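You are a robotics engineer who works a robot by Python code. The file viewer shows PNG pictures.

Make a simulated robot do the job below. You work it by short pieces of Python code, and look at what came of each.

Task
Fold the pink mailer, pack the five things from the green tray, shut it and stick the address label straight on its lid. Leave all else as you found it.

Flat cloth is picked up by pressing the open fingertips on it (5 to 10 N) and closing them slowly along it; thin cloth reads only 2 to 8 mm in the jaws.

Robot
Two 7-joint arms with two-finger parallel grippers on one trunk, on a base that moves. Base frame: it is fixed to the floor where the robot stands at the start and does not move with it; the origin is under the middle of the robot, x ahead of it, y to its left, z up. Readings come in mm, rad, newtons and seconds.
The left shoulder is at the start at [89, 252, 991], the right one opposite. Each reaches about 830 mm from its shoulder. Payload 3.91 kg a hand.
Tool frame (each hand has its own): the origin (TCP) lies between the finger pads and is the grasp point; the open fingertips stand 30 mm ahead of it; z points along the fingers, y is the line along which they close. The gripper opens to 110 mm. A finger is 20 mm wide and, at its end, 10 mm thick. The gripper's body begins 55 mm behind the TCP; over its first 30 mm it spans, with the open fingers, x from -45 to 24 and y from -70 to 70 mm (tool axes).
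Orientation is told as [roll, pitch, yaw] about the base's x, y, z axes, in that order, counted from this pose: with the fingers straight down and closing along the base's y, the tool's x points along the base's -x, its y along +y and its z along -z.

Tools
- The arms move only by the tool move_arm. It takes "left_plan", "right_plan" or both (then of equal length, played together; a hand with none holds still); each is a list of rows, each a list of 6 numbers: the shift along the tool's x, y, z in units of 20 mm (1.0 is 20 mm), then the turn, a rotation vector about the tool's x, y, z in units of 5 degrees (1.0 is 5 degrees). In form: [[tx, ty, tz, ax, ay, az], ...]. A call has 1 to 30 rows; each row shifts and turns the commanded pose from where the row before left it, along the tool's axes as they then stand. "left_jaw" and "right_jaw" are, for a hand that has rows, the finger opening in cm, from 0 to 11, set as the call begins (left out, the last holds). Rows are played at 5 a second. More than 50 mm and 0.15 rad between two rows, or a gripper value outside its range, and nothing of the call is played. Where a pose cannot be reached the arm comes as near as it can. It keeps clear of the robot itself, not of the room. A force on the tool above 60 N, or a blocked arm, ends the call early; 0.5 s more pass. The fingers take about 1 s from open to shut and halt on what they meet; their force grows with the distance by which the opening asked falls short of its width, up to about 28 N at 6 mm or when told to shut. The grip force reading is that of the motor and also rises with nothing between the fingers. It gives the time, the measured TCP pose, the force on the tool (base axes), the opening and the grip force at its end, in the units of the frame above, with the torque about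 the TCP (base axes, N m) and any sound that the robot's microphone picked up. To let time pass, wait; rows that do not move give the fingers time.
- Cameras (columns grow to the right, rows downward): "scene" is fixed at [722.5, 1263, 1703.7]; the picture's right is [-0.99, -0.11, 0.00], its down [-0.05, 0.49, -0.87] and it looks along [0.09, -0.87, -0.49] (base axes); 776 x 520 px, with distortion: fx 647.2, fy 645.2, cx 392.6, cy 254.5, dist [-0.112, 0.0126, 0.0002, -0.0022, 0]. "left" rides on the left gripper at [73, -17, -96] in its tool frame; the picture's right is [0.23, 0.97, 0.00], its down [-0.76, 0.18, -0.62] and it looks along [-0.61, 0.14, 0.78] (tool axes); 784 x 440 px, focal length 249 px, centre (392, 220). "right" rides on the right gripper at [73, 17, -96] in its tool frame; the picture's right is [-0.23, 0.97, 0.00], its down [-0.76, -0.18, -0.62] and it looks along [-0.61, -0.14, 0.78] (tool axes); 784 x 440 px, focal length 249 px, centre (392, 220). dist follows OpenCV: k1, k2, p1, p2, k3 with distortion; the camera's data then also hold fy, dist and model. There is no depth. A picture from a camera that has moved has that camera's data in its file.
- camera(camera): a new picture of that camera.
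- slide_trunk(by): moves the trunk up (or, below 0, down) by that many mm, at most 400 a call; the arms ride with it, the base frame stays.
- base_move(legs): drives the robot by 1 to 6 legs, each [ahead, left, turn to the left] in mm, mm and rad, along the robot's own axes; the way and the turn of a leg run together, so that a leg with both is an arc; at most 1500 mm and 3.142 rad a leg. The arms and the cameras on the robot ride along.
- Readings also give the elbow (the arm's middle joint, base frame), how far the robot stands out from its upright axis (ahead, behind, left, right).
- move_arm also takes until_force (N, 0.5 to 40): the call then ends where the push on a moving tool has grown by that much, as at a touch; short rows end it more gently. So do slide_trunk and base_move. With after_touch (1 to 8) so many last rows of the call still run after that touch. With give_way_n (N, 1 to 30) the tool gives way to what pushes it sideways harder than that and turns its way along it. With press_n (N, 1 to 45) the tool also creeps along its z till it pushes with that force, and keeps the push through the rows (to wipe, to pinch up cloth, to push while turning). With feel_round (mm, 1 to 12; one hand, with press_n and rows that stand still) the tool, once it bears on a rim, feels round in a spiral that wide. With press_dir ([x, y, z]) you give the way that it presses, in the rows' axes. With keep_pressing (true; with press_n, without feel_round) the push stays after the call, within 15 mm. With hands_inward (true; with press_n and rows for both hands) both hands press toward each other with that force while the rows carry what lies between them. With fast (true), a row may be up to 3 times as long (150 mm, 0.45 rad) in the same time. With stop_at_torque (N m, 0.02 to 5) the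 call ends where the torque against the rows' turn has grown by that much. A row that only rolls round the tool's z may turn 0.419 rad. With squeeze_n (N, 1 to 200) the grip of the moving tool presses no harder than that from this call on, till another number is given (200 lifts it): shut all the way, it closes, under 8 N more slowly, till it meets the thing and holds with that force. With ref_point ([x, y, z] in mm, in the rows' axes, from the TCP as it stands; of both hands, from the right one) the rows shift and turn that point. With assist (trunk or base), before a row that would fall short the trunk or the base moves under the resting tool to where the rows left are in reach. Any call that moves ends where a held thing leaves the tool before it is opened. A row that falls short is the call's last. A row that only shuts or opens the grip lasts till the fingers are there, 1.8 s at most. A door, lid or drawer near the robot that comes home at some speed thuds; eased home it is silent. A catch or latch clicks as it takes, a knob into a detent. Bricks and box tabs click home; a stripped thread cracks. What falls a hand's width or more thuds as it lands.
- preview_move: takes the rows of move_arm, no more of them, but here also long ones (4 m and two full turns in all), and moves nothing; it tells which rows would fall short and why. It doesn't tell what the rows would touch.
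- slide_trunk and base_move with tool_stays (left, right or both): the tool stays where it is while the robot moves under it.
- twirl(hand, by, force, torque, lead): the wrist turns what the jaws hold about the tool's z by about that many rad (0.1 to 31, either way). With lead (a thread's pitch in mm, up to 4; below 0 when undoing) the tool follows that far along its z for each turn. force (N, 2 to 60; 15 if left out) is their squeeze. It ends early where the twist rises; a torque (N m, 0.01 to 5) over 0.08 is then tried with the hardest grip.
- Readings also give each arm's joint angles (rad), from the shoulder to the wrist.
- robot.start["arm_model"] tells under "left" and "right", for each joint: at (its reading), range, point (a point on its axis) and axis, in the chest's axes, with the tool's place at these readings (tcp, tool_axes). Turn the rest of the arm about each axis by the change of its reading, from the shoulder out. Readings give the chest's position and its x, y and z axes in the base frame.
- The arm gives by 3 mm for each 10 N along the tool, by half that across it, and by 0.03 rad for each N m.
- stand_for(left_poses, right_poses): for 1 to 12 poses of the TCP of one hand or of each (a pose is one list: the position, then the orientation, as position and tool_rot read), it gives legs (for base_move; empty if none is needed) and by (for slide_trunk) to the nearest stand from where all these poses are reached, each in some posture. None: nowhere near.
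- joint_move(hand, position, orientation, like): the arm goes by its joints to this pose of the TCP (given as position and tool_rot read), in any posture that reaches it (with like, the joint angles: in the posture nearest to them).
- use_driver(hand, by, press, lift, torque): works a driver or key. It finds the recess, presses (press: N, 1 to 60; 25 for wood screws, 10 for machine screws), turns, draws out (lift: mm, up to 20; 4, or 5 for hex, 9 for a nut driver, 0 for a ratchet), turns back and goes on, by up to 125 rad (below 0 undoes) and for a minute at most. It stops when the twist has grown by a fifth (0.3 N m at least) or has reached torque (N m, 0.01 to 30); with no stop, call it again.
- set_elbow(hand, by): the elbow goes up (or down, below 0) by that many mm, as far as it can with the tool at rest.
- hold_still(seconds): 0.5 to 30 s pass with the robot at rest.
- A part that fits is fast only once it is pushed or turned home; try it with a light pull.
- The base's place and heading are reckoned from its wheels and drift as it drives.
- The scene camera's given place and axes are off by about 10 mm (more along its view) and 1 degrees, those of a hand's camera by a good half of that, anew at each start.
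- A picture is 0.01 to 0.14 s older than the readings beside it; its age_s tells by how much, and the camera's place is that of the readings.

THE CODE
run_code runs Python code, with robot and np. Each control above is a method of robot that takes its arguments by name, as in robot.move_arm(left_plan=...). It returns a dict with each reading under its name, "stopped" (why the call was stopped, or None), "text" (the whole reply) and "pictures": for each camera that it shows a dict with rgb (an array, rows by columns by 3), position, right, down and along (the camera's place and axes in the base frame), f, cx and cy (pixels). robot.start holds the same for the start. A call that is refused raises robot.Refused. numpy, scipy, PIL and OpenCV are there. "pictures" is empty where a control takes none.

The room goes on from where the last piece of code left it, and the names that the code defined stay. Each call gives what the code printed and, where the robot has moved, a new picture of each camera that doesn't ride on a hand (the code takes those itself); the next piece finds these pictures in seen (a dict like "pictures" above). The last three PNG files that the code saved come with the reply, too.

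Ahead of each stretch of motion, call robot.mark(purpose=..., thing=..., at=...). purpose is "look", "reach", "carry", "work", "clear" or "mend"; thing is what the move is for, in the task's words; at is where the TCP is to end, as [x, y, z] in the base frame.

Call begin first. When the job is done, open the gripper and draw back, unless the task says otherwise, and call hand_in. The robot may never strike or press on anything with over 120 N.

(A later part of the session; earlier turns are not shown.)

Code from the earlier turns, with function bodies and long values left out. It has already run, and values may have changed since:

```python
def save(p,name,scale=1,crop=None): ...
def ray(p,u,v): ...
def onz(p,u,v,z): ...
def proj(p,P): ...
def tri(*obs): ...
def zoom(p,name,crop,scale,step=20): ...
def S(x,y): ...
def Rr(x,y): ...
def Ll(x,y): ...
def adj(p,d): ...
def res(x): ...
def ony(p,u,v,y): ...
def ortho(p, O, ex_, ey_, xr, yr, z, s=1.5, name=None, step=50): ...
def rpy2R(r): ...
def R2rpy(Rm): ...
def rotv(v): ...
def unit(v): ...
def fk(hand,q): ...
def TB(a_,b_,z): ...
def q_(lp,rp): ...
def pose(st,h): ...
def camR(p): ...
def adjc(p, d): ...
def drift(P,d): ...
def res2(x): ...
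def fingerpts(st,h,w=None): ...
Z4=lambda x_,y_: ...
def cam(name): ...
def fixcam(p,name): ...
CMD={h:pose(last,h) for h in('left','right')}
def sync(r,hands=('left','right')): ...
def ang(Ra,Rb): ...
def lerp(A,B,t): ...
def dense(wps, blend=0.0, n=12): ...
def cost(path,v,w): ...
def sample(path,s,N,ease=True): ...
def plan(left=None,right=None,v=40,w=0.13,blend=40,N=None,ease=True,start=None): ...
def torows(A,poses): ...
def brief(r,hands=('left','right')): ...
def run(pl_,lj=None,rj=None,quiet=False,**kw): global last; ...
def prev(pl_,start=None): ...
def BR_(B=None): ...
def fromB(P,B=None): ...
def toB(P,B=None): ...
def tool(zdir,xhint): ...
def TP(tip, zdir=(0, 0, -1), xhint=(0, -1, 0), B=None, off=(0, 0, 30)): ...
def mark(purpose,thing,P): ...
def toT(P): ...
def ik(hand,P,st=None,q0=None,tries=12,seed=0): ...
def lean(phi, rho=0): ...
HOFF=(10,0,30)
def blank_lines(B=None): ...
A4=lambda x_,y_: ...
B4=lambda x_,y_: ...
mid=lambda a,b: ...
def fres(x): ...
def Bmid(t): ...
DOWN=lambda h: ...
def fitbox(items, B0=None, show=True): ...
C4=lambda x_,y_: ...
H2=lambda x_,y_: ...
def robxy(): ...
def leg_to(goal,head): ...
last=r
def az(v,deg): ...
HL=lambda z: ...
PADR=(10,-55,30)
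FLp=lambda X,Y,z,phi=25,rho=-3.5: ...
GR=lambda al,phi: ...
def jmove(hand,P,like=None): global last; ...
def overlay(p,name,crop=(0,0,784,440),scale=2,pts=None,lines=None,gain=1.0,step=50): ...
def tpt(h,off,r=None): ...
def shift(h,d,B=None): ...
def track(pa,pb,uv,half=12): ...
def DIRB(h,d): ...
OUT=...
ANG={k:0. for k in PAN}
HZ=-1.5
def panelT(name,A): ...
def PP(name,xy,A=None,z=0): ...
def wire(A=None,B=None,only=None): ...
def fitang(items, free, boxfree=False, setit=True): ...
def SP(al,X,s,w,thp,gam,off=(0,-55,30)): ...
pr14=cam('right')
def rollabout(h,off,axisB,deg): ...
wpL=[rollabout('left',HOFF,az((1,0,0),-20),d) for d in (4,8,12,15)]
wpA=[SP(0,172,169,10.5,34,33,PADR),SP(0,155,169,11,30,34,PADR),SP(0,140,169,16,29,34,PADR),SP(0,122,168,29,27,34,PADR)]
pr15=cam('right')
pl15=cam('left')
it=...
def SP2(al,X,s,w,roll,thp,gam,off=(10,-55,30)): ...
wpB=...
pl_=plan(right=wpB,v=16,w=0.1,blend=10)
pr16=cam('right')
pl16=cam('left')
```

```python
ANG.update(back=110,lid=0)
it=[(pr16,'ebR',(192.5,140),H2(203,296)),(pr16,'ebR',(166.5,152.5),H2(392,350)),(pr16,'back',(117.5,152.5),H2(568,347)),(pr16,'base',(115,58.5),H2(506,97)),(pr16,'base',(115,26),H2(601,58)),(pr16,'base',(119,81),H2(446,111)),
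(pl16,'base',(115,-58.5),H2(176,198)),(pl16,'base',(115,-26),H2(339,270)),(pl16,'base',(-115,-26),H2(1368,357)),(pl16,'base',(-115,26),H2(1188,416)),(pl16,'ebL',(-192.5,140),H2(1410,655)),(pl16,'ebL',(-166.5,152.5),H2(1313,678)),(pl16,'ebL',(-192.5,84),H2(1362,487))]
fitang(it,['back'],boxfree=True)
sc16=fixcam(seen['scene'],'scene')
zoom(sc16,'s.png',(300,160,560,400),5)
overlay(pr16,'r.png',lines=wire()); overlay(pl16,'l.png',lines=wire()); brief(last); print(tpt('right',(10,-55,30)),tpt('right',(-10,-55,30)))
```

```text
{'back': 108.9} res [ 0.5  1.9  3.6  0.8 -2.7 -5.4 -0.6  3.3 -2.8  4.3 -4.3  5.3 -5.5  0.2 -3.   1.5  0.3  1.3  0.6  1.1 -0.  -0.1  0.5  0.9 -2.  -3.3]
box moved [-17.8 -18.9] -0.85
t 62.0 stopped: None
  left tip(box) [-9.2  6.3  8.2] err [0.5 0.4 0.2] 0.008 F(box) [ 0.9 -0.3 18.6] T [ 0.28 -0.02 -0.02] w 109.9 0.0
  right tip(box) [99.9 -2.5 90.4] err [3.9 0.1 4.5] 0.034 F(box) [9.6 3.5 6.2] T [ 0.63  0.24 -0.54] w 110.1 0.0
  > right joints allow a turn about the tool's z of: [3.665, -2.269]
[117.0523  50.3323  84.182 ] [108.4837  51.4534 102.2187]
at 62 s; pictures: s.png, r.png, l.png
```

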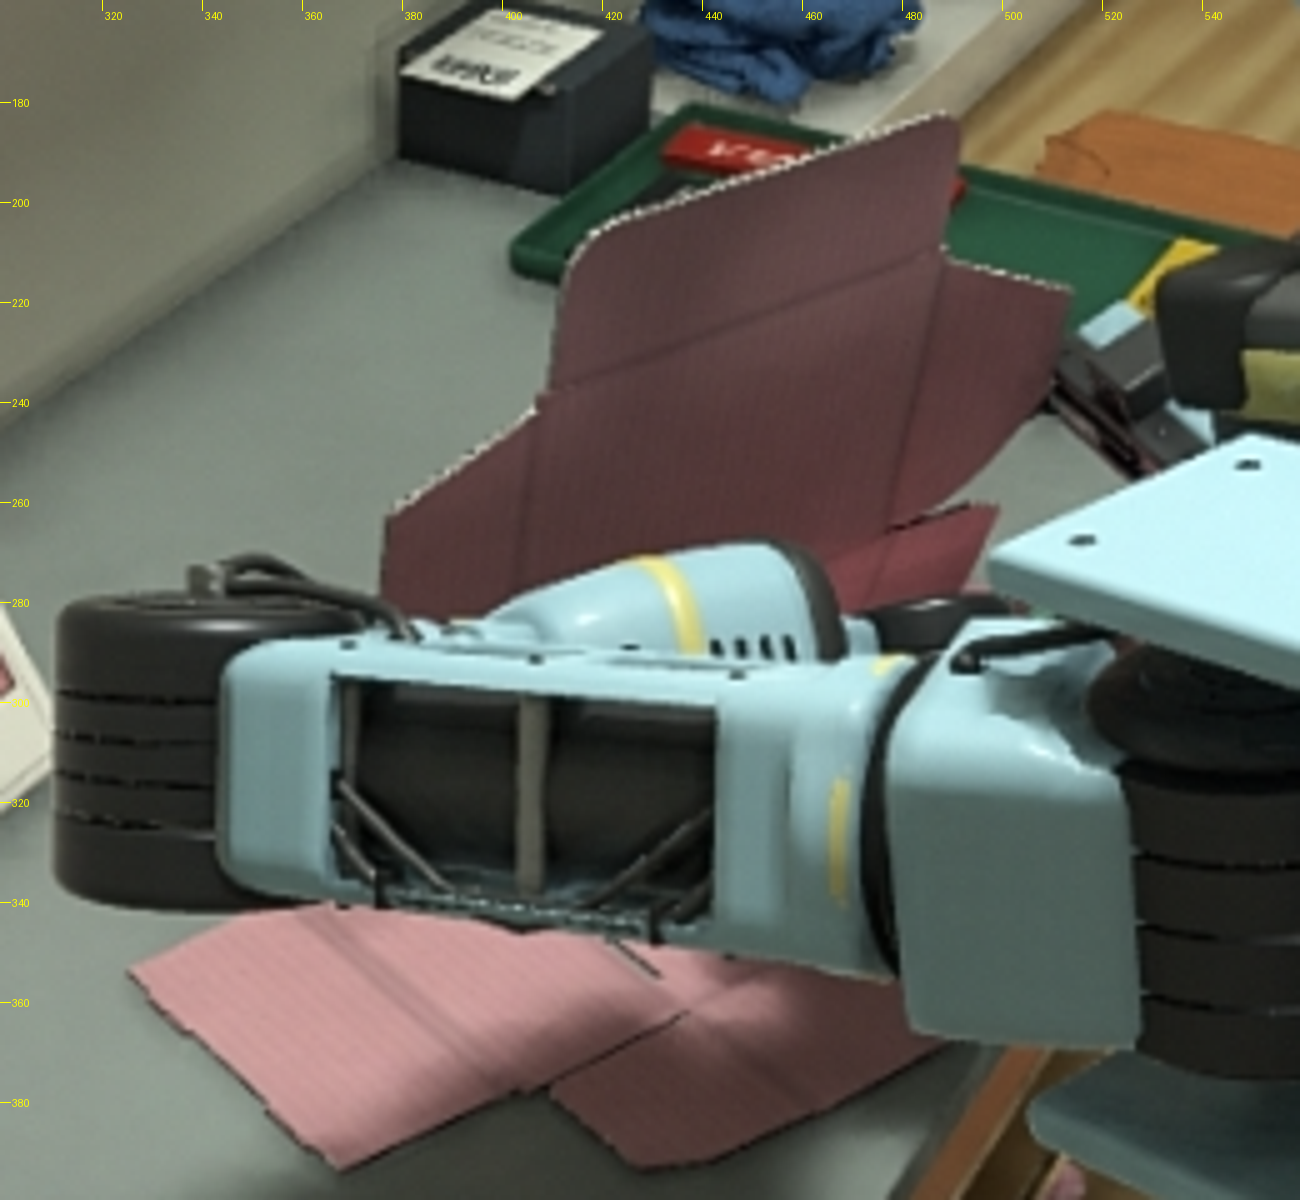

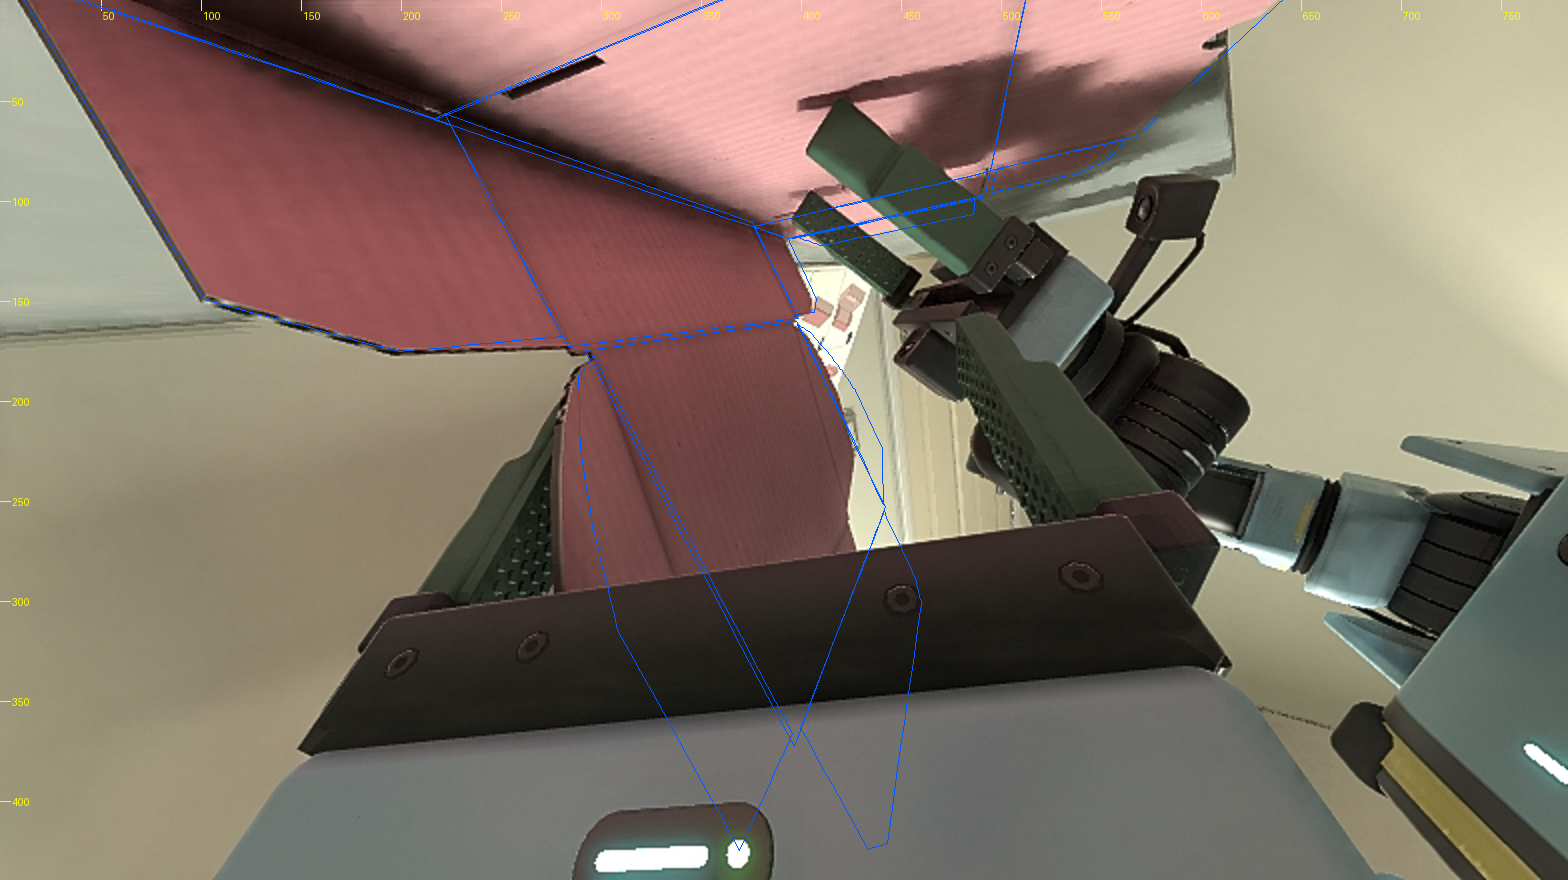

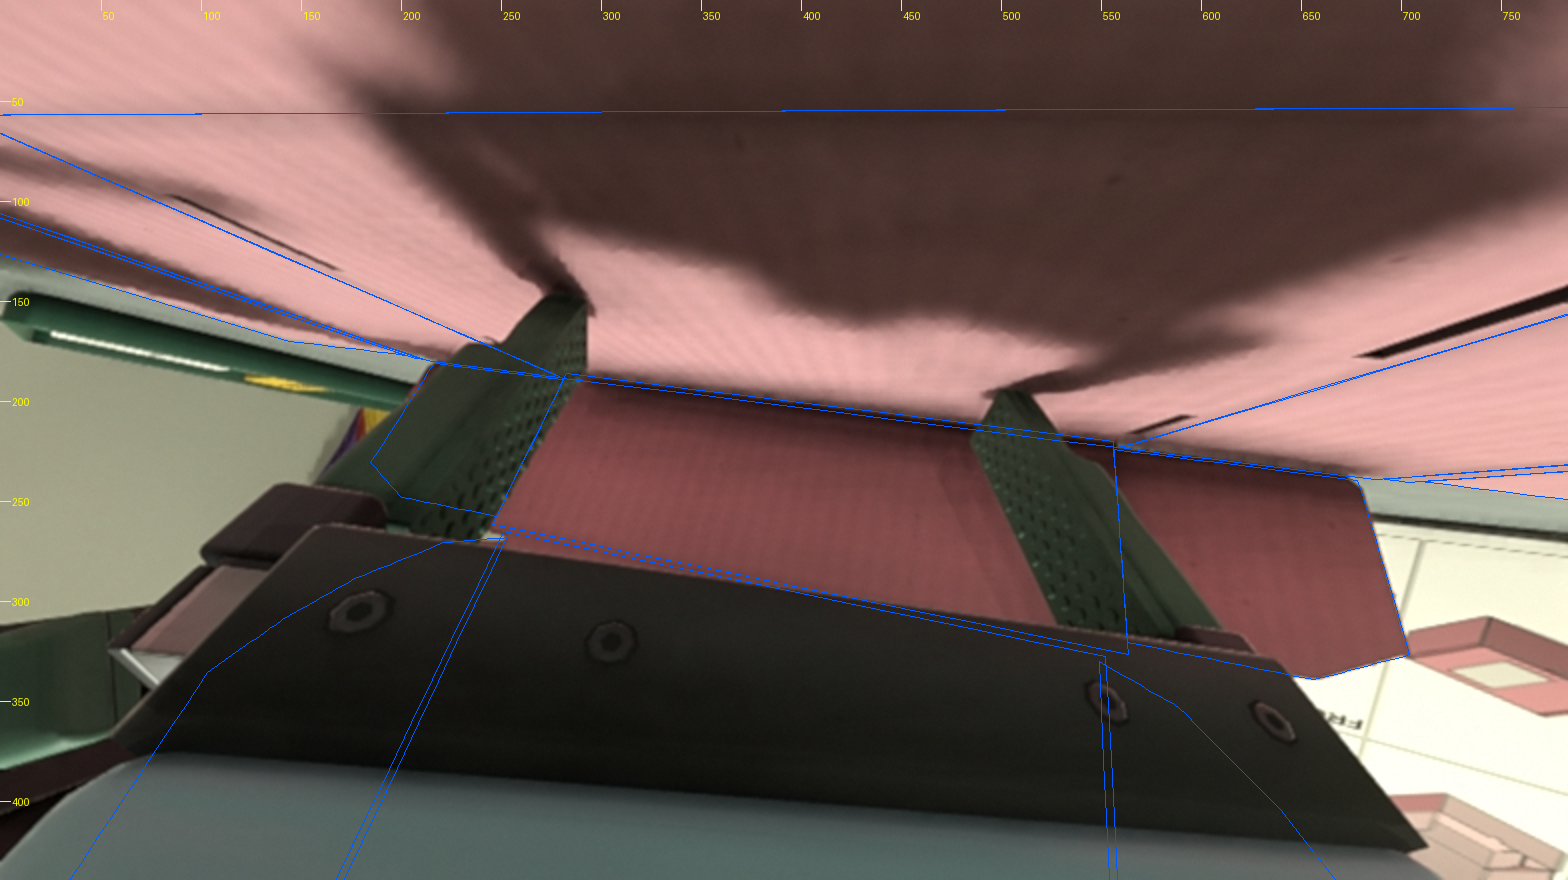

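```python
UP=(-10,-55,30)
sync(last,['right'])
wp=[SP2(106,114,108,0,92,13,-27,UP),SP2(112,115,108,0,94,13,-27,UP),SP2(118,115,108,0,96,13,-27,UP)]
r=run(plan(right=wp,v=7,blend=3,ease=False)); print(tpt('right',UP))
pr17=cam('right'); pl17=cam('left')
mark('clear','back wall of the pink mailer',SP2(72,122,108,0,85,13,-20,UP))
wp=[SP2(100,116,108,0,92,13,-27,UP),SP2(85,117,108,0,88,13,-24,UP),SP2(72,122,108,0,85,13,-20,UP)]
r=run(plan(right=wp,v=18,blend=5)); print(tpt('right',UP))
pr18=cam('right'); pl18=cam('left')
ANG.update(back=121,lid=0); overlay(pl17,'l.png',lines=wire()); ANG.update(back=90); overlay(pr18,'r.png',lines=wire());overlay(pl18,'l2.png',lines=wire())
```

```text
t 63.3 stopped: None
  left tip(box) [-11.3   6.9   7. ] err [-1.5  0.9 -1. ] 0.006 F(box) [-0.1  0.8 19. ] T [ 0.26 -0.    0.  ] w 109.9 0.0
  right tip(box) [102.1 -24.5  79.2] err [-4.8 -0.2 -0. ] 0.025 F(box) [0.6 4.7 1.6] T [ 0.37  0.3  -0.08] w 110.1 0.1
  > right joints allow a turn about the tool's z of: [3.665, -2.269]
[108.7797  29.1371  93.4156]
t 64.9 stopped: None
  left tip(box) [-11.3   6.6   6.9] err [-1.5  0.6 -1.1] 0.006 F(box) [-0.3  1.1 19.6] T [ 0.32 -0.04 -0.01] w 109.9 0.0
  right tip(box) [106.5  57.3  92.7] err [-6.6 -0.8 -3.4] 0.037 F(box) [-0.   0.6 -0.1] T [-0.06 -0.02 -0.02] w 110.1 0.0
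  > right joints allow a turn about the tool's z of: [4.538, -2.094]
[114.2498 112.5295  96.0273]
at 65 s; pictures: scene, l.png, r.png, l2.png
```

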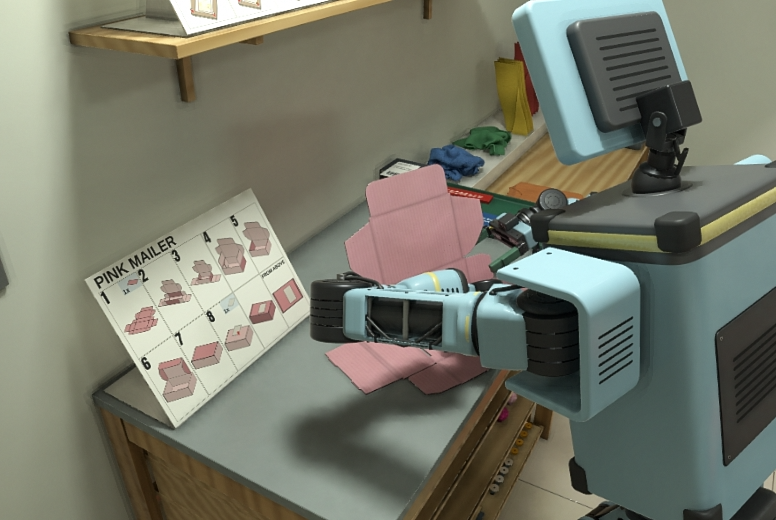

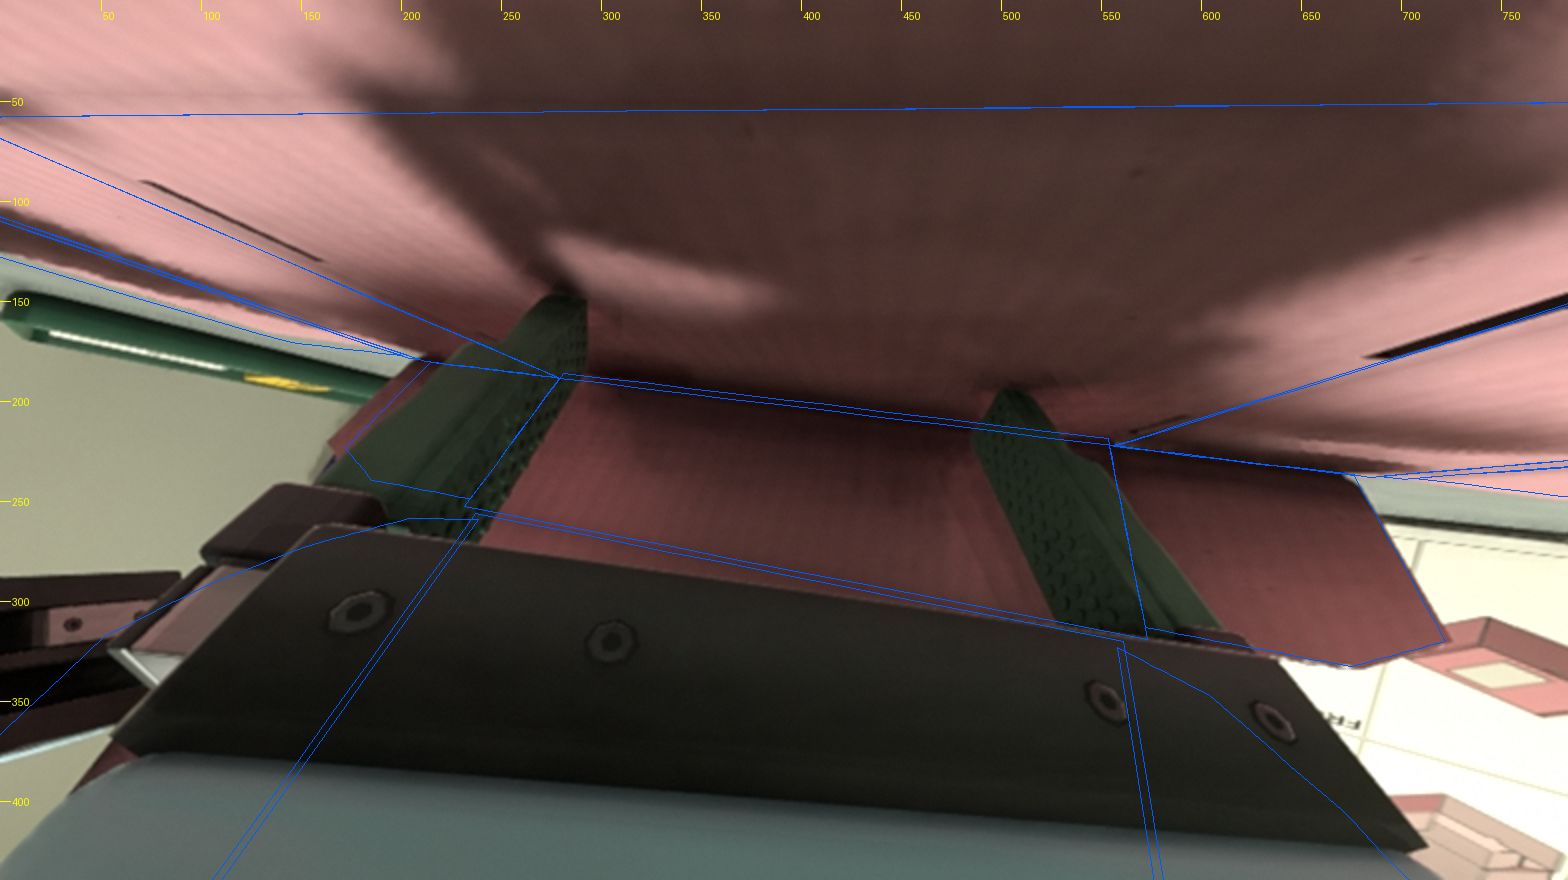

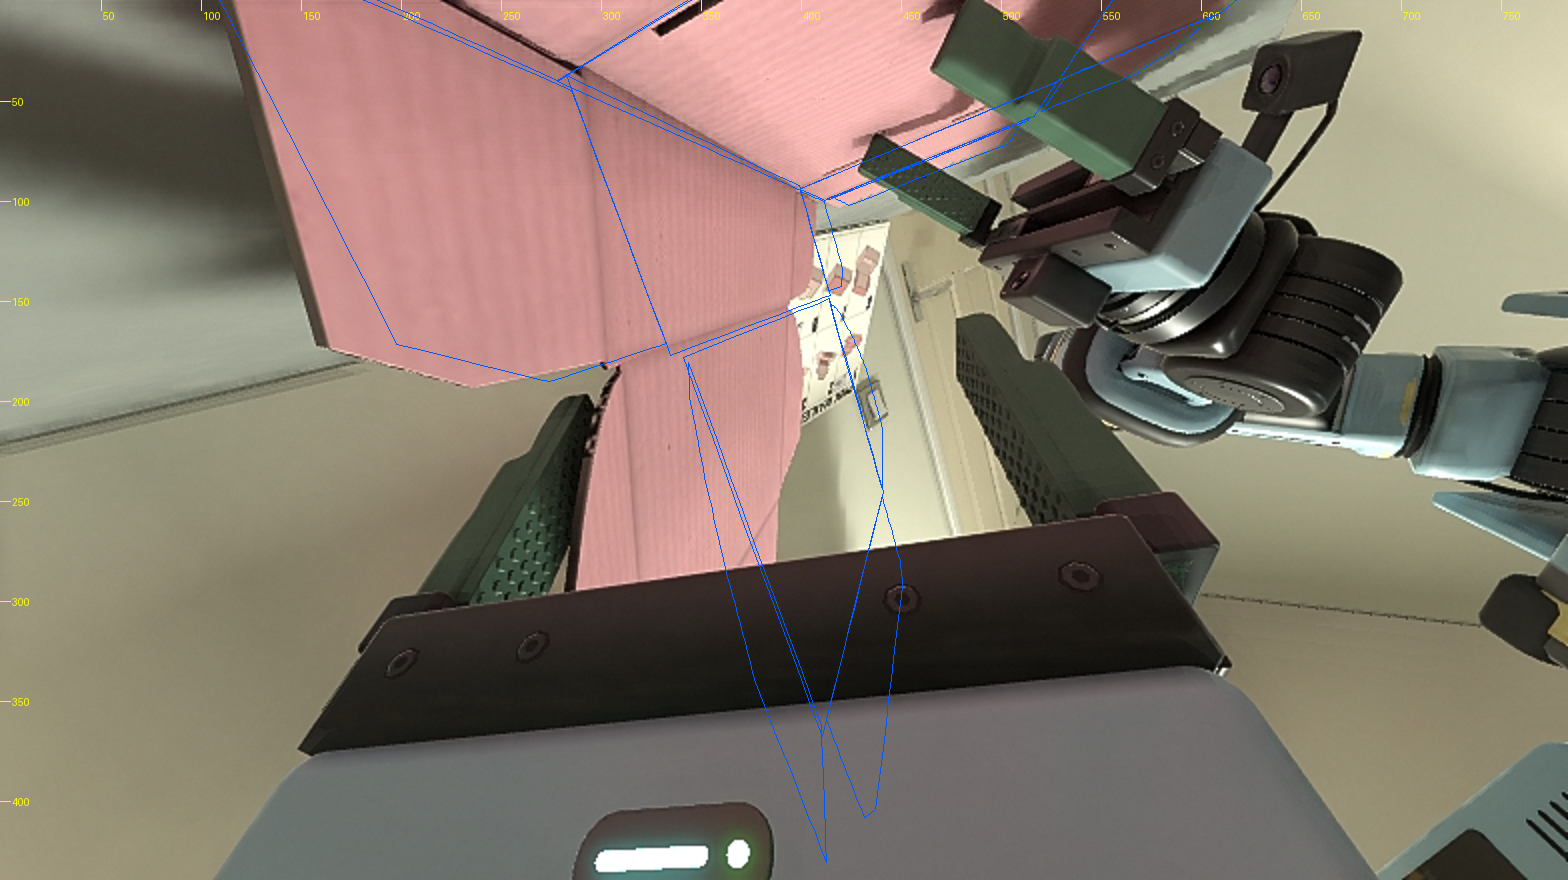

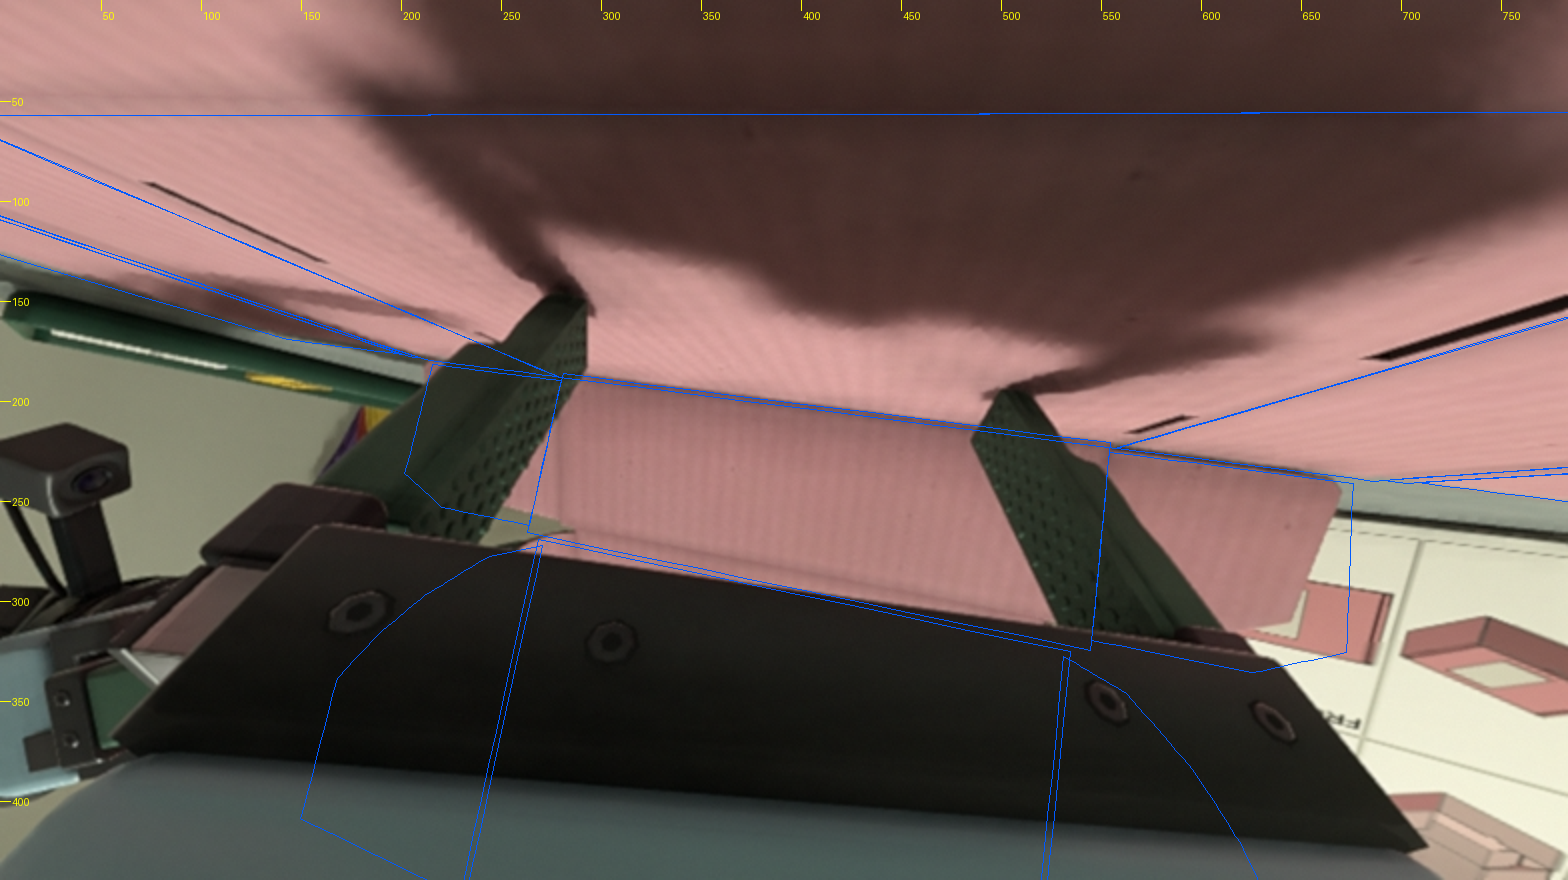

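```python
sync(last,['right']); ANG.update(back=72,lid=0)
it=[(pr18,'ebR',(192.5,140),H2(328,346)),(pr18,'ebR',(166.5,152.5),H2(476,387)),(pr18,'back',(117.5,152.5),H2(604,362)),(pr18,'base',(115,58.5),H2(657,32)),(pr18,'base',(119,81),H2(581,70)),
(pl18,'base',(115,-58.5),H2(147,183)),(pl18,'base',(115,-26),H2(323,262)),(pl18,'base',(-115,-26),H2(1376,359)),(pl18,'base',(-115,26),H2(1188,417)),(pl18,'ebL',(-192.5,140),H2(1290,622)),(pl18,'ebL',(-192.5,84),H2(1342,490))]
fitang(it,['back'],boxfree=True)
fitang([(pr18,'lid',(109,262),H2(636,580))],['lid'],setit=False)
LOW=(10,-65,30)
def BW(al,zd,yh,s=66,w=-1.5,X=88):
    a=np.radians(al); P=np.array([X,80.5+s*np.cos(a)-w*np.sin(a),HZ+s*np.sin(a)+w*np.cos(a)])
    z=unit(zd); y=np.array(yh,float); y=unit(y-z*(y@z)); return TP(P,z,np.cross(y,z),off=LOW)
zA=(-0.95,-0.24,-0.13); yA=(0,0.33,0.94)
out=[shift('right',(45,-3,8)),shift('right',(92,-5,15))]
appr=[BW(72,zA,yA,w=-10,X=195),BW(72,zA,yA,w=-7,X=130),BW(72,zA,yA,w=-5)]
push=[BW(a,np.array(zA)+(np.array((-0.92,-0.16,-0.36))-zA)*t,(0,0.33*(1-min(1,t*2.5)),0.94)) for a,t in [(80,.1),(90,.25),(100,.4),(112,.55),(124,.7),(135,.85),(146,1)]]
prev(plan(right=out+appr+push,v=25,blend=10))
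HL2=lambda z:TP((-25,-60,z),lean(46),off=HOFF)
prev(plan(left=[shift('left',(0,-10,8)),HL2(6),HL2(0)]))
for P in push[-3:]: print(toB(P[0]+P[1]@np.array([73,17,-96])).round(0))
```

```text
{'back': 68.9} res [ 1.2  1.1 -1.  -0.7  0.2 -6.5 -1.3  4.2 -3.4  3.1 -5.3  1.1 -3.1  1.8  0.9  4.4  0.8  2.3 -1.8  1.6 -0.5 -2.2]
box moved [-2.7 -1.4] -1.58
{'lid': -0.7} res [-0.2 18. ]
27 rows: every row is in reach
3 rows: every row is in reach
[195.   2. 169.]
[190. -10. 165.]
[186. -20. 158.]
at 65 s; pictures: scene
```

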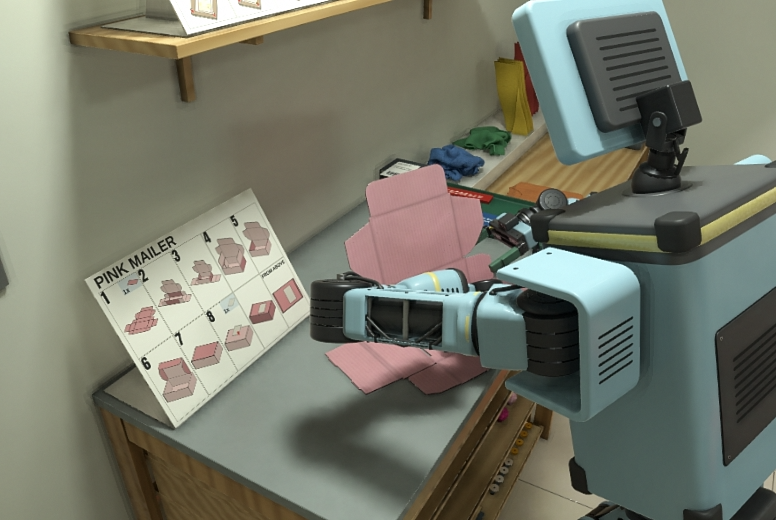

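```python
def boxpts(x,y,z,sp=6):
    g=[np.linspace(a,b,max(2,int(np.ceil(abs(b-a)/sp))+1)) for a,b in(x,y,z)]
    P=np.stack(np.meshgrid(*g,indexing='ij'),-1); m=np.zeros(P.shape[:3],bool)
    m[[0,-1]]=True; m[:,[0,-1]]=True; m[:,:,[0,-1]]=True; return P[m]
import functools
@functools.lru_cache(None)
def gparts(h,w):
    D={}; s_=-1 if h=='left' else 1
    for s,n in((1,'f+'),(-1,'f-')):
        D[n+'tip']=boxpts((-10,10),(s*w/2,s*(w/2+10)),(10,30),3.4)
        D[n]=np.concatenate([boxpts((-10,10),(s*w/2,s*(w/2+17)),(-40,10),5),boxpts((-12,12),(s*(w/2-2),s*(w/2+22)),(-60,-40),6)])
    D['body']=np.concatenate([boxpts((-45,24),(-70,70),(-85,-55),7),boxpts((-32,32),(-58,58),(-115,-85),9)])
    t=np.linspace(0,2*np.pi,32,endpoint=False); D['wrist']=np.array([(48*np.cos(a),48*np.sin(a),z) for a in t for z in np.arange(-240,-110,10)])
    D['cam']=np.concatenate([boxpts((60,100),(s_*17-20,s_*17+20),(-124,-84),7),boxpts((30,70),(s_*17-8,s_*17+8),(-125,-105),8)])
    return D
def polydist(Q,poly):
    poly=np.array(poly,float); a=poly; b=np.roll(poly,-1,0); e=b-a
    d=Q[:,None,:]-a[None]; t=np.clip((d*e).sum(-1)/(e*e).sum(-1),0,1); dist=np.linalg.norm(d-t[...,None]*e,axis=-1).min(1)
    cr=e[None,:,0]*d[...,1]-e[None,:,1]*d[...,0]; ins=(cr>=0).all(1)|(cr<=0).all(1)
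    return np.where(ins,0,dist)
from scipy.spatial import cKDTree
def clear(h,poses,w,angs=None,thr=8,other=None,skip=(),B=None):
    rep={}
    for i,P in enumerate(poses):
        A={**ANG,**(angs[i] if angs else {})}; wi=w[i] if hasattr(w,'__len__') else w
        for pn,pts in gparts(h,round(float(wi))).items():
            Q=toB(P[0]+pts@P[1].T,B); out={'table':Q[:,2].min()+3}
            for k in OUT:
                Rm,t=panelT(k,A); L=(Q-t)@Rm; dz=np.maximum(np.abs(L[:,2]+1.5)-1.5,0); m=dz<thr
                if m.any(): out[k]=np.hypot(dz[m],polydist(L[m,:2],OUT[k])).min()
            if other is not None:
                oh,oP,ow=other; oP=oP[i] if isinstance(oP,list) else oP
                T=cKDTree(toB(oP[0]+np.concatenate(list(gparts(oh,round(float(ow))).values()))@oP[1].T,B)); out['OTHER']=T.query(Q)[0].min()-15
            for k,d in out.items():
                if d<thr and k not in skip: rep.setdefault((pn,k),[]).append((i,round(float(d),1)))
    for k,v in rep.items(): print('  ',h,k,'min',min(d for i,d in v),'rows',v[0][0],'-',v[-1][0],'of',len(poses))
    if not rep: print('  ',h,'clear')
out=[shift('right',(50,0,6)),shift('right',(100,0,12))]
appr=[BW(68,zA,yA,w=-12,X=218),BW(68,zA,yA,w=-9,X=150),BW(68,zA,yA,w=-6)]
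p1=plan(right=out+appr,v=30,blend=12); clear('right',p1['right'],110)
als=[80,90,100,112,124,135,146]
clear('right',push,110,[{'back':a} for a in als],other=('left',HL2(0),110))
clear('left',[HL2(0)]*7,110,[{'back':a,'lid':3} for a in als],thr=20,skip=('table','base','front'))
```

```text
right ('f-tip', 'dustR') min 3.9 rows 0 - 20 of 22
   right ('f-', 'dustR') min 5.8 rows 0 - 0 of 22
   right ('f+tip', 'lid') min 0.0 rows 19 - 21 of 22
   right ('f+tip', 'dustR') min 0.0 rows 19 - 19 of 22
   right ('f+', 'dustR') min 3.3 rows 19 - 21 of 22
   right ('f-tip', 'ebR') min 7.2 rows 19 - 19 of 22
   right ('f+', 'lid') min 0.0 rows 20 - 21 of 22
   right ('f-tip', 'back') min 4.8 rows 20 - 21 of 22
   right ('f-tip', 'lid') min 5.2 rows 20 - 21 of 22
   right ('f+tip', 'lid') min 4.9 rows 0 - 0 of 7
   right ('f-tip', 'back') min 0.0 rows 0 - 6 of 7
   right ('f-tip', 'lid') min 1.5 rows 0 - 5 of 7
   right ('f-tip', 'dustR') min 6.4 rows 0 - 2 of 7
   right ('f-', 'back') min 2.6 rows 0 - 6 of 7
   right ('f-', 'lid') min 4.5 rows 0 - 3 of 7
   right ('f-', 'ebR') min 5.9 rows 0 - 6 of 7
   right ('f-', 'dustR') min 5.6 rows 0 - 2 of 7
   left ('body', 'lid') min 0.0 rows 6 - 6 of 7
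   left ('body', 'tuck') min 0.1 rows 6 - 6 of 7
   left ('body', 'dustL') min 14.0 rows 6 - 6 of 7
   left ('wrist', 'tuck') min 0.0 rows 6 - 6 of 7
at 65 s; pictures: none, as the robot has not moved
```

```python
def BW(al,roll,t=11,g=6,s=64,w=-1.5,X=88):
    a,b,t,g=np.radians([al,roll,t,g]); P=np.array([X,80.5+s*np.cos(a)-w*np.sin(a),HZ+s*np.sin(a)+w*np.cos(a)])
    e1=np.array([1.,0,0]); e2=np.array([0,np.cos(b),np.sin(b)]); nn=np.array([0,-np.sin(b),np.cos(b)])
    z=-np.cos(t)*(np.cos(g)*e1+np.sin(g)*e2)+np.sin(t)*nn; y=unit(e2-z*(e2@z)); return TP(P,z,np.cross(y,z),off=LOW)
appr=[BW(68,63,w=-12,X=218),BW(68,63,w=-9,X=150),BW(68,63,w=-6)]
als=[80,90,100,112,124,135,145]
push=[BW(a,ro,t,g) for a,ro,t,g in zip(als,[72,80,85,88,90,90,90],[11,11,10,9,8,8,8],[8,10,12,15,18,20,22])]
HL2=lambda z:TP((-25,-66,z),lean(48),off=HOFF)
p1=plan(right=out+appr,left=[shift('left',(0,-8,8)),HL2(7),HL2(1.5)],v=30,blend=12); clear('right',p1['right'],110); clear('left',p1['left'],110,skip=('base',))
clear('right',push,110,[{'back':a} for a in als],other=('left',HL2(0),110),thr=5)
clear('left',[HL2(0)]*7,110,[{'back':a,'lid':3} for a in als],thr=20,skip=('base',))
prev(plan(right=out+appr+push,v=30,blend=12))
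```

```text
right ('f-tip', 'dustR') min 4.0 rows 0 - 0 of 23
   right ('f-', 'dustR') min 5.8 rows 0 - 0 of 23
   right ('f-tip', 'ebR') min 7.6 rows 20 - 20 of 23
   right ('f-tip', 'back') min 5.5 rows 21 - 22 of 23
   right ('f-tip', 'lid') min 7.3 rows 21 - 22 of 23
   left ('f+tip', 'table') min 4.5 rows 0 - 22 of 23
   left ('f-tip', 'table') min 4.5 rows 0 - 22 of 23
   right ('f-tip', 'back') min 0.0 rows 0 - 6 of 7
   right ('f-tip', 'lid') min 3.8 rows 0 - 2 of 7
   right ('f-', 'back') min 2.3 rows 0 - 6 of 7
   right ('body', 'ebR') min 3.9 rows 0 - 0 of 7
   right ('f-', 'ebR') min 4.9 rows 3 - 3 of 7
   left ('f+tip', 'table') min 3.0 rows 0 - 6 of 7
   left ('f+tip', 'front') min 9.7 rows 0 - 6 of 7
   left ('f+', 'table') min 16.4 rows 0 - 6 of 7
   left ('f+', 'front') min 13.4 rows 0 - 6 of 7
   left ('f-tip', 'table') min 3.0 rows 0 - 6 of 7
   left ('f-tip', 'front') min 9.7 rows 0 - 6 of 7
   left ('f-', 'table') min 16.4 rows 0 - 6 of 7
   left ('f-', 'front') min 13.4 rows 0 - 6 of 7
   left ('cam', 'table') min 12.4 rows 0 - 6 of 7
   left ('body', 'lid') min 4.8 rows 6 - 6 of 7
   left ('body', 'tuck') min 5.1 rows 6 - 6 of 7
   left ('body', 'dustL') min 14.9 rows 6 - 6 of 7
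   left ('wrist', 'tuck') min 0.0 rows 6 - 6 of 7
28 rows: right hand would fall short: row 18 (row 18: the arm is stretched; short by 7.0 mm and 0.105 rad; another posture of the arm reaches the last pose; with assist the robot looks for a place from which the rows are in reach)
at 65 s; pictures: scene
```

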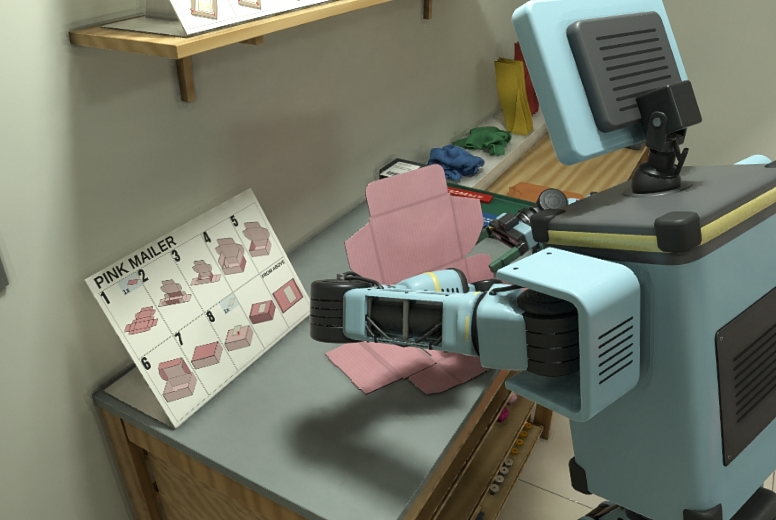

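```python
a0=BW(68,64,t=2,g=8,w=-10,X=212)
p1=plan(right=out+[a0],left=[shift('left',(0,-8,8)),HL2(7),HL2(1.5)],v=32,w=0.14,blend=25); clear('right',p1['right'],110); r=prev(p1)
if 'every row' in r['text']:
    mark('reach','back wall of the pink mailer',appr[-1])
    r=run(p1)
    r=run({'left':[CMD['left']]*3},press_n=25,press_dir=DOWN('left'),keep_pressing=True)
    pr19=cam('right'); pl19=cam('left'); overlay(pr19,'r.png',lines=wire()); overlay(pl19,'l.png',lines=wire())
```

```text
right ('f-tip', 'dustR') min 4.4 rows 0 - 0 of 17
   right ('f-', 'dustR') min 6.2 rows 0 - 0 of 17
17 rows: every row is in reach
t 69.1 stopped: None
  left tip(box) [-27.3 -58.6   8.2] err [-2.4  0.6 -0.8] 0.007 F(box) [-0.5 -0.4 21.7] T [ 0.32 -0.15 -0.03] w 109.9 0.1
  right tip(box) [204.2 150.9 105.2] err [ 1.6  0.3 -2.6] 0.006 F(box) [-0.4  0.1  0.8] T [-0.02  0.02 -0.03] w 110.1 0.0
  > left joints allow a turn about the tool's z of: [2.094, -4.014]
  > right joints allow a turn about the tool's z of: [2.793, -3.316]
t 70.1 stopped: None
  left tip(box) [-26.9 -58.2   8.3] err [0. 0. 0.] 0.0 F(box) [-1.   0.7 25.7] T [ 0.42 -0.11  0.  ] w 109.9 0.0
  right tip(box) [204.3 150.7 105.7] err [ 1.7  0.1 -2.1] 0.007 F(box) [-0.7 -0.2  0. ] T [0.01 0.01 0.02] w 110.1 0.0
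  > left_mean force: [0.25, 0.55, 23.55]
  > right_mean force: [0.13, 0.16, 0.18]
  > left joints allow a turn about the tool's z of: [2.094, -4.014]
at 70 s; pictures: scene, r.png, l.png
```

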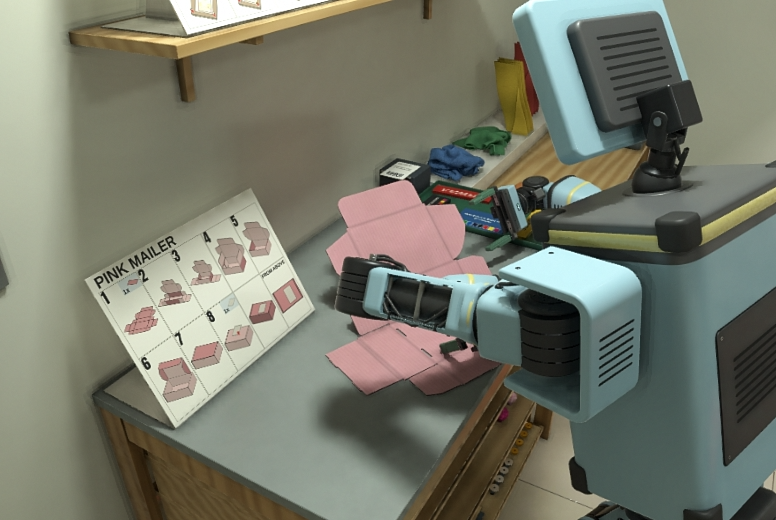

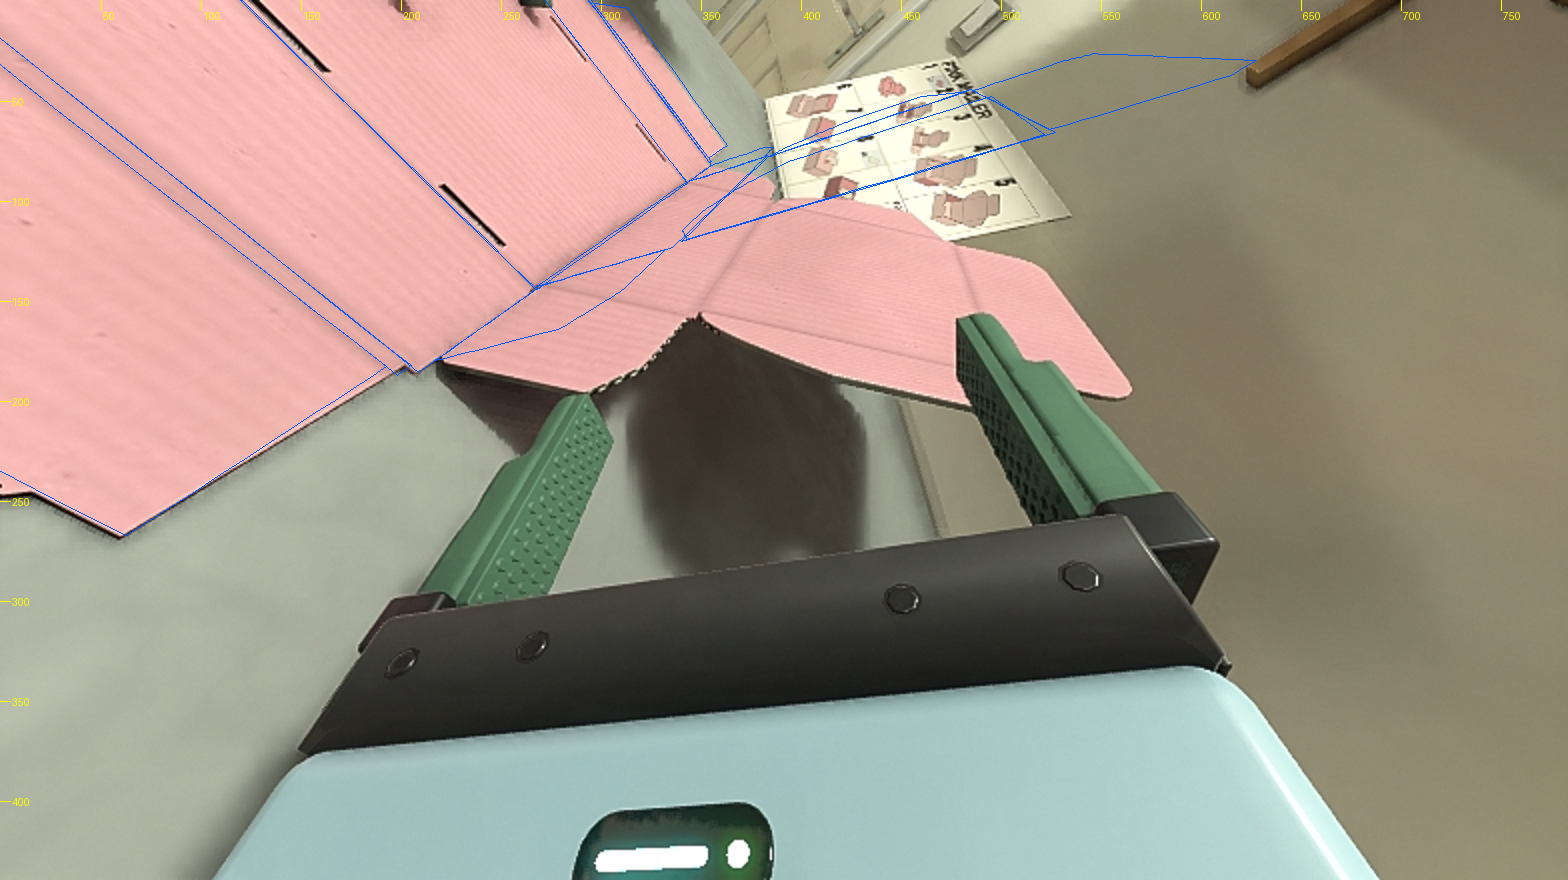

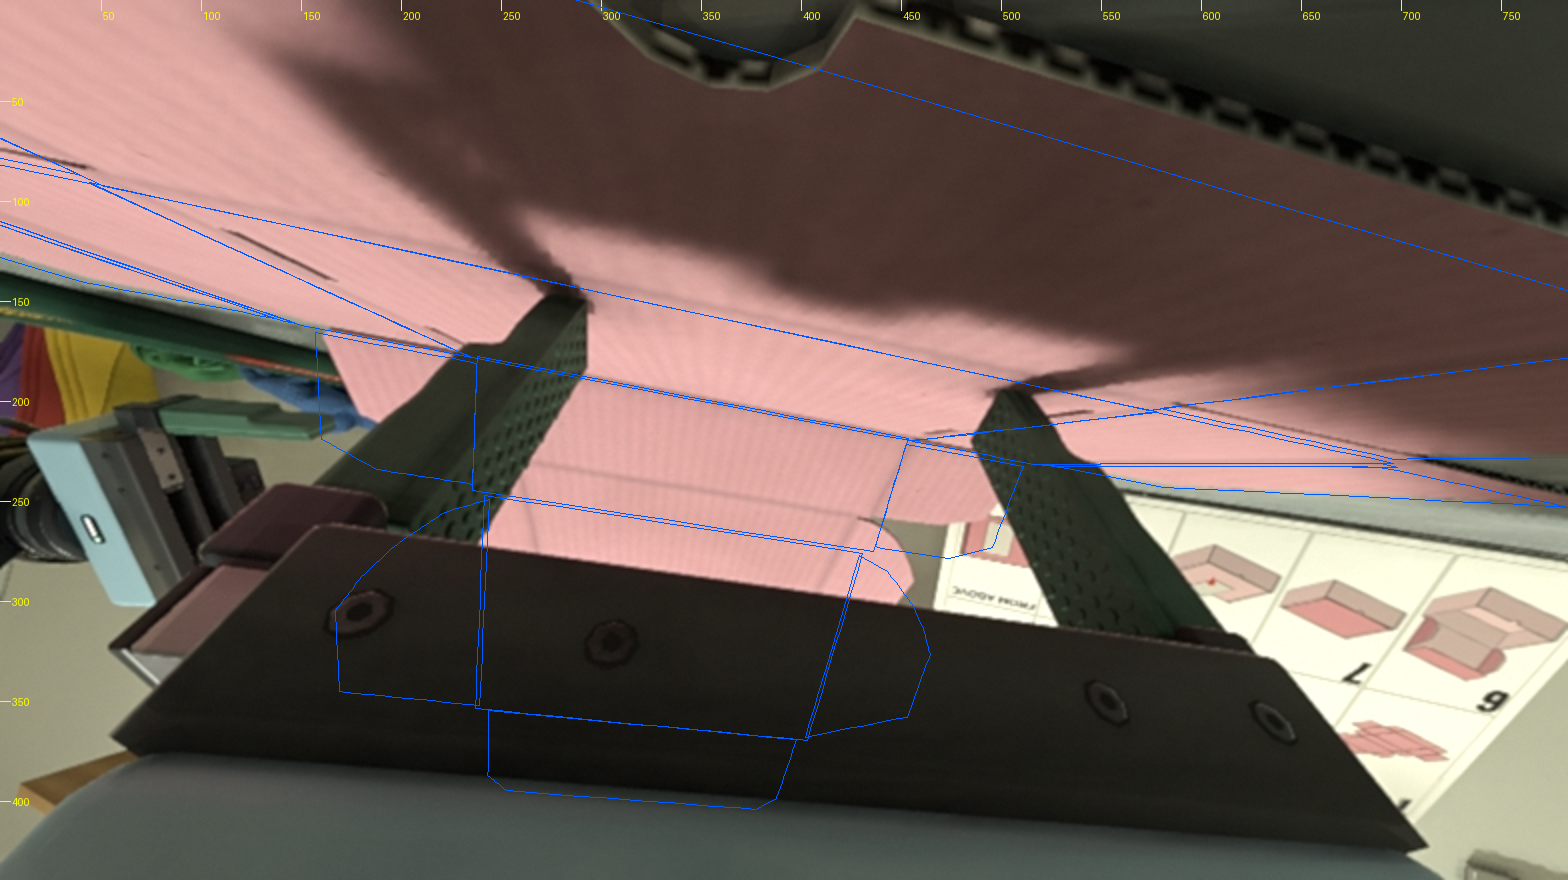

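```python
ANG.update(back=38,lid=0,dustR=10)
it=[(pr19,'ebR',(192.5,140),H2(592,391)),(pr19,'ebR',(192.5,84),H2(441,360)),(pr19,'back',(114,157),H2(697,314)),(pr19,'base',(115,58.5),H2(503,245)),(pr19,'base',(115,26),H2(442,185)),(pr19,'base',(115,-26),H2(328,71)),(pr19,'inR',(282,73),H2(121,535)),
(pr19,'base',(-115,58.5),H2(664,160)),(pr19,'base',(-115,26),H2(637,124)),(pr19,'base',(-115,-26),H2(586,61)),(pr19,'lid',(-107,311),H2(950,242)),(pr19,'tuck',(98,378),H2(1130,393)),(pr19,'tuck',(-98,378),H2(1040,265)),(pr19,'back',(-114,157),H2(777,199)),
(pr19,'dustR',(177.5,226),H2(833,375)),(pr19,'dustL',(-177.5,281),H2(905,209)),
(pl19,'base',(115,-58.5),H2(230,231)),(pl19,'base',(115,-26),H2(333,279)),(pl19,'back',(-112,157),H2(858,518))]
fitang(it,['back','lid','dustR'],boxfree=True); overlay(pr19,'r.png',lines=wire())
```

```text
{'back': 43.9, 'lid': -1.2, 'dustR': 15.6} res [-4.3  0.4 -1.7  0.9 -2.5 -0.8  0.7  1.   0.6  0.5 -0.   0.4  1.5 -2.2  1.7  0.4  0.9  0.   1.4 -0.6  1.4 -0.2 -1.4 -0.1 -2.3 -1.3 -2.3  0.8 -2.9 -0.2  4.1
  1.5 -1.   4.  -1.8  4.  -0.5  0.5]
box moved [-0.9 -0.4] -0.15
at 70 s; pictures: r.png
```

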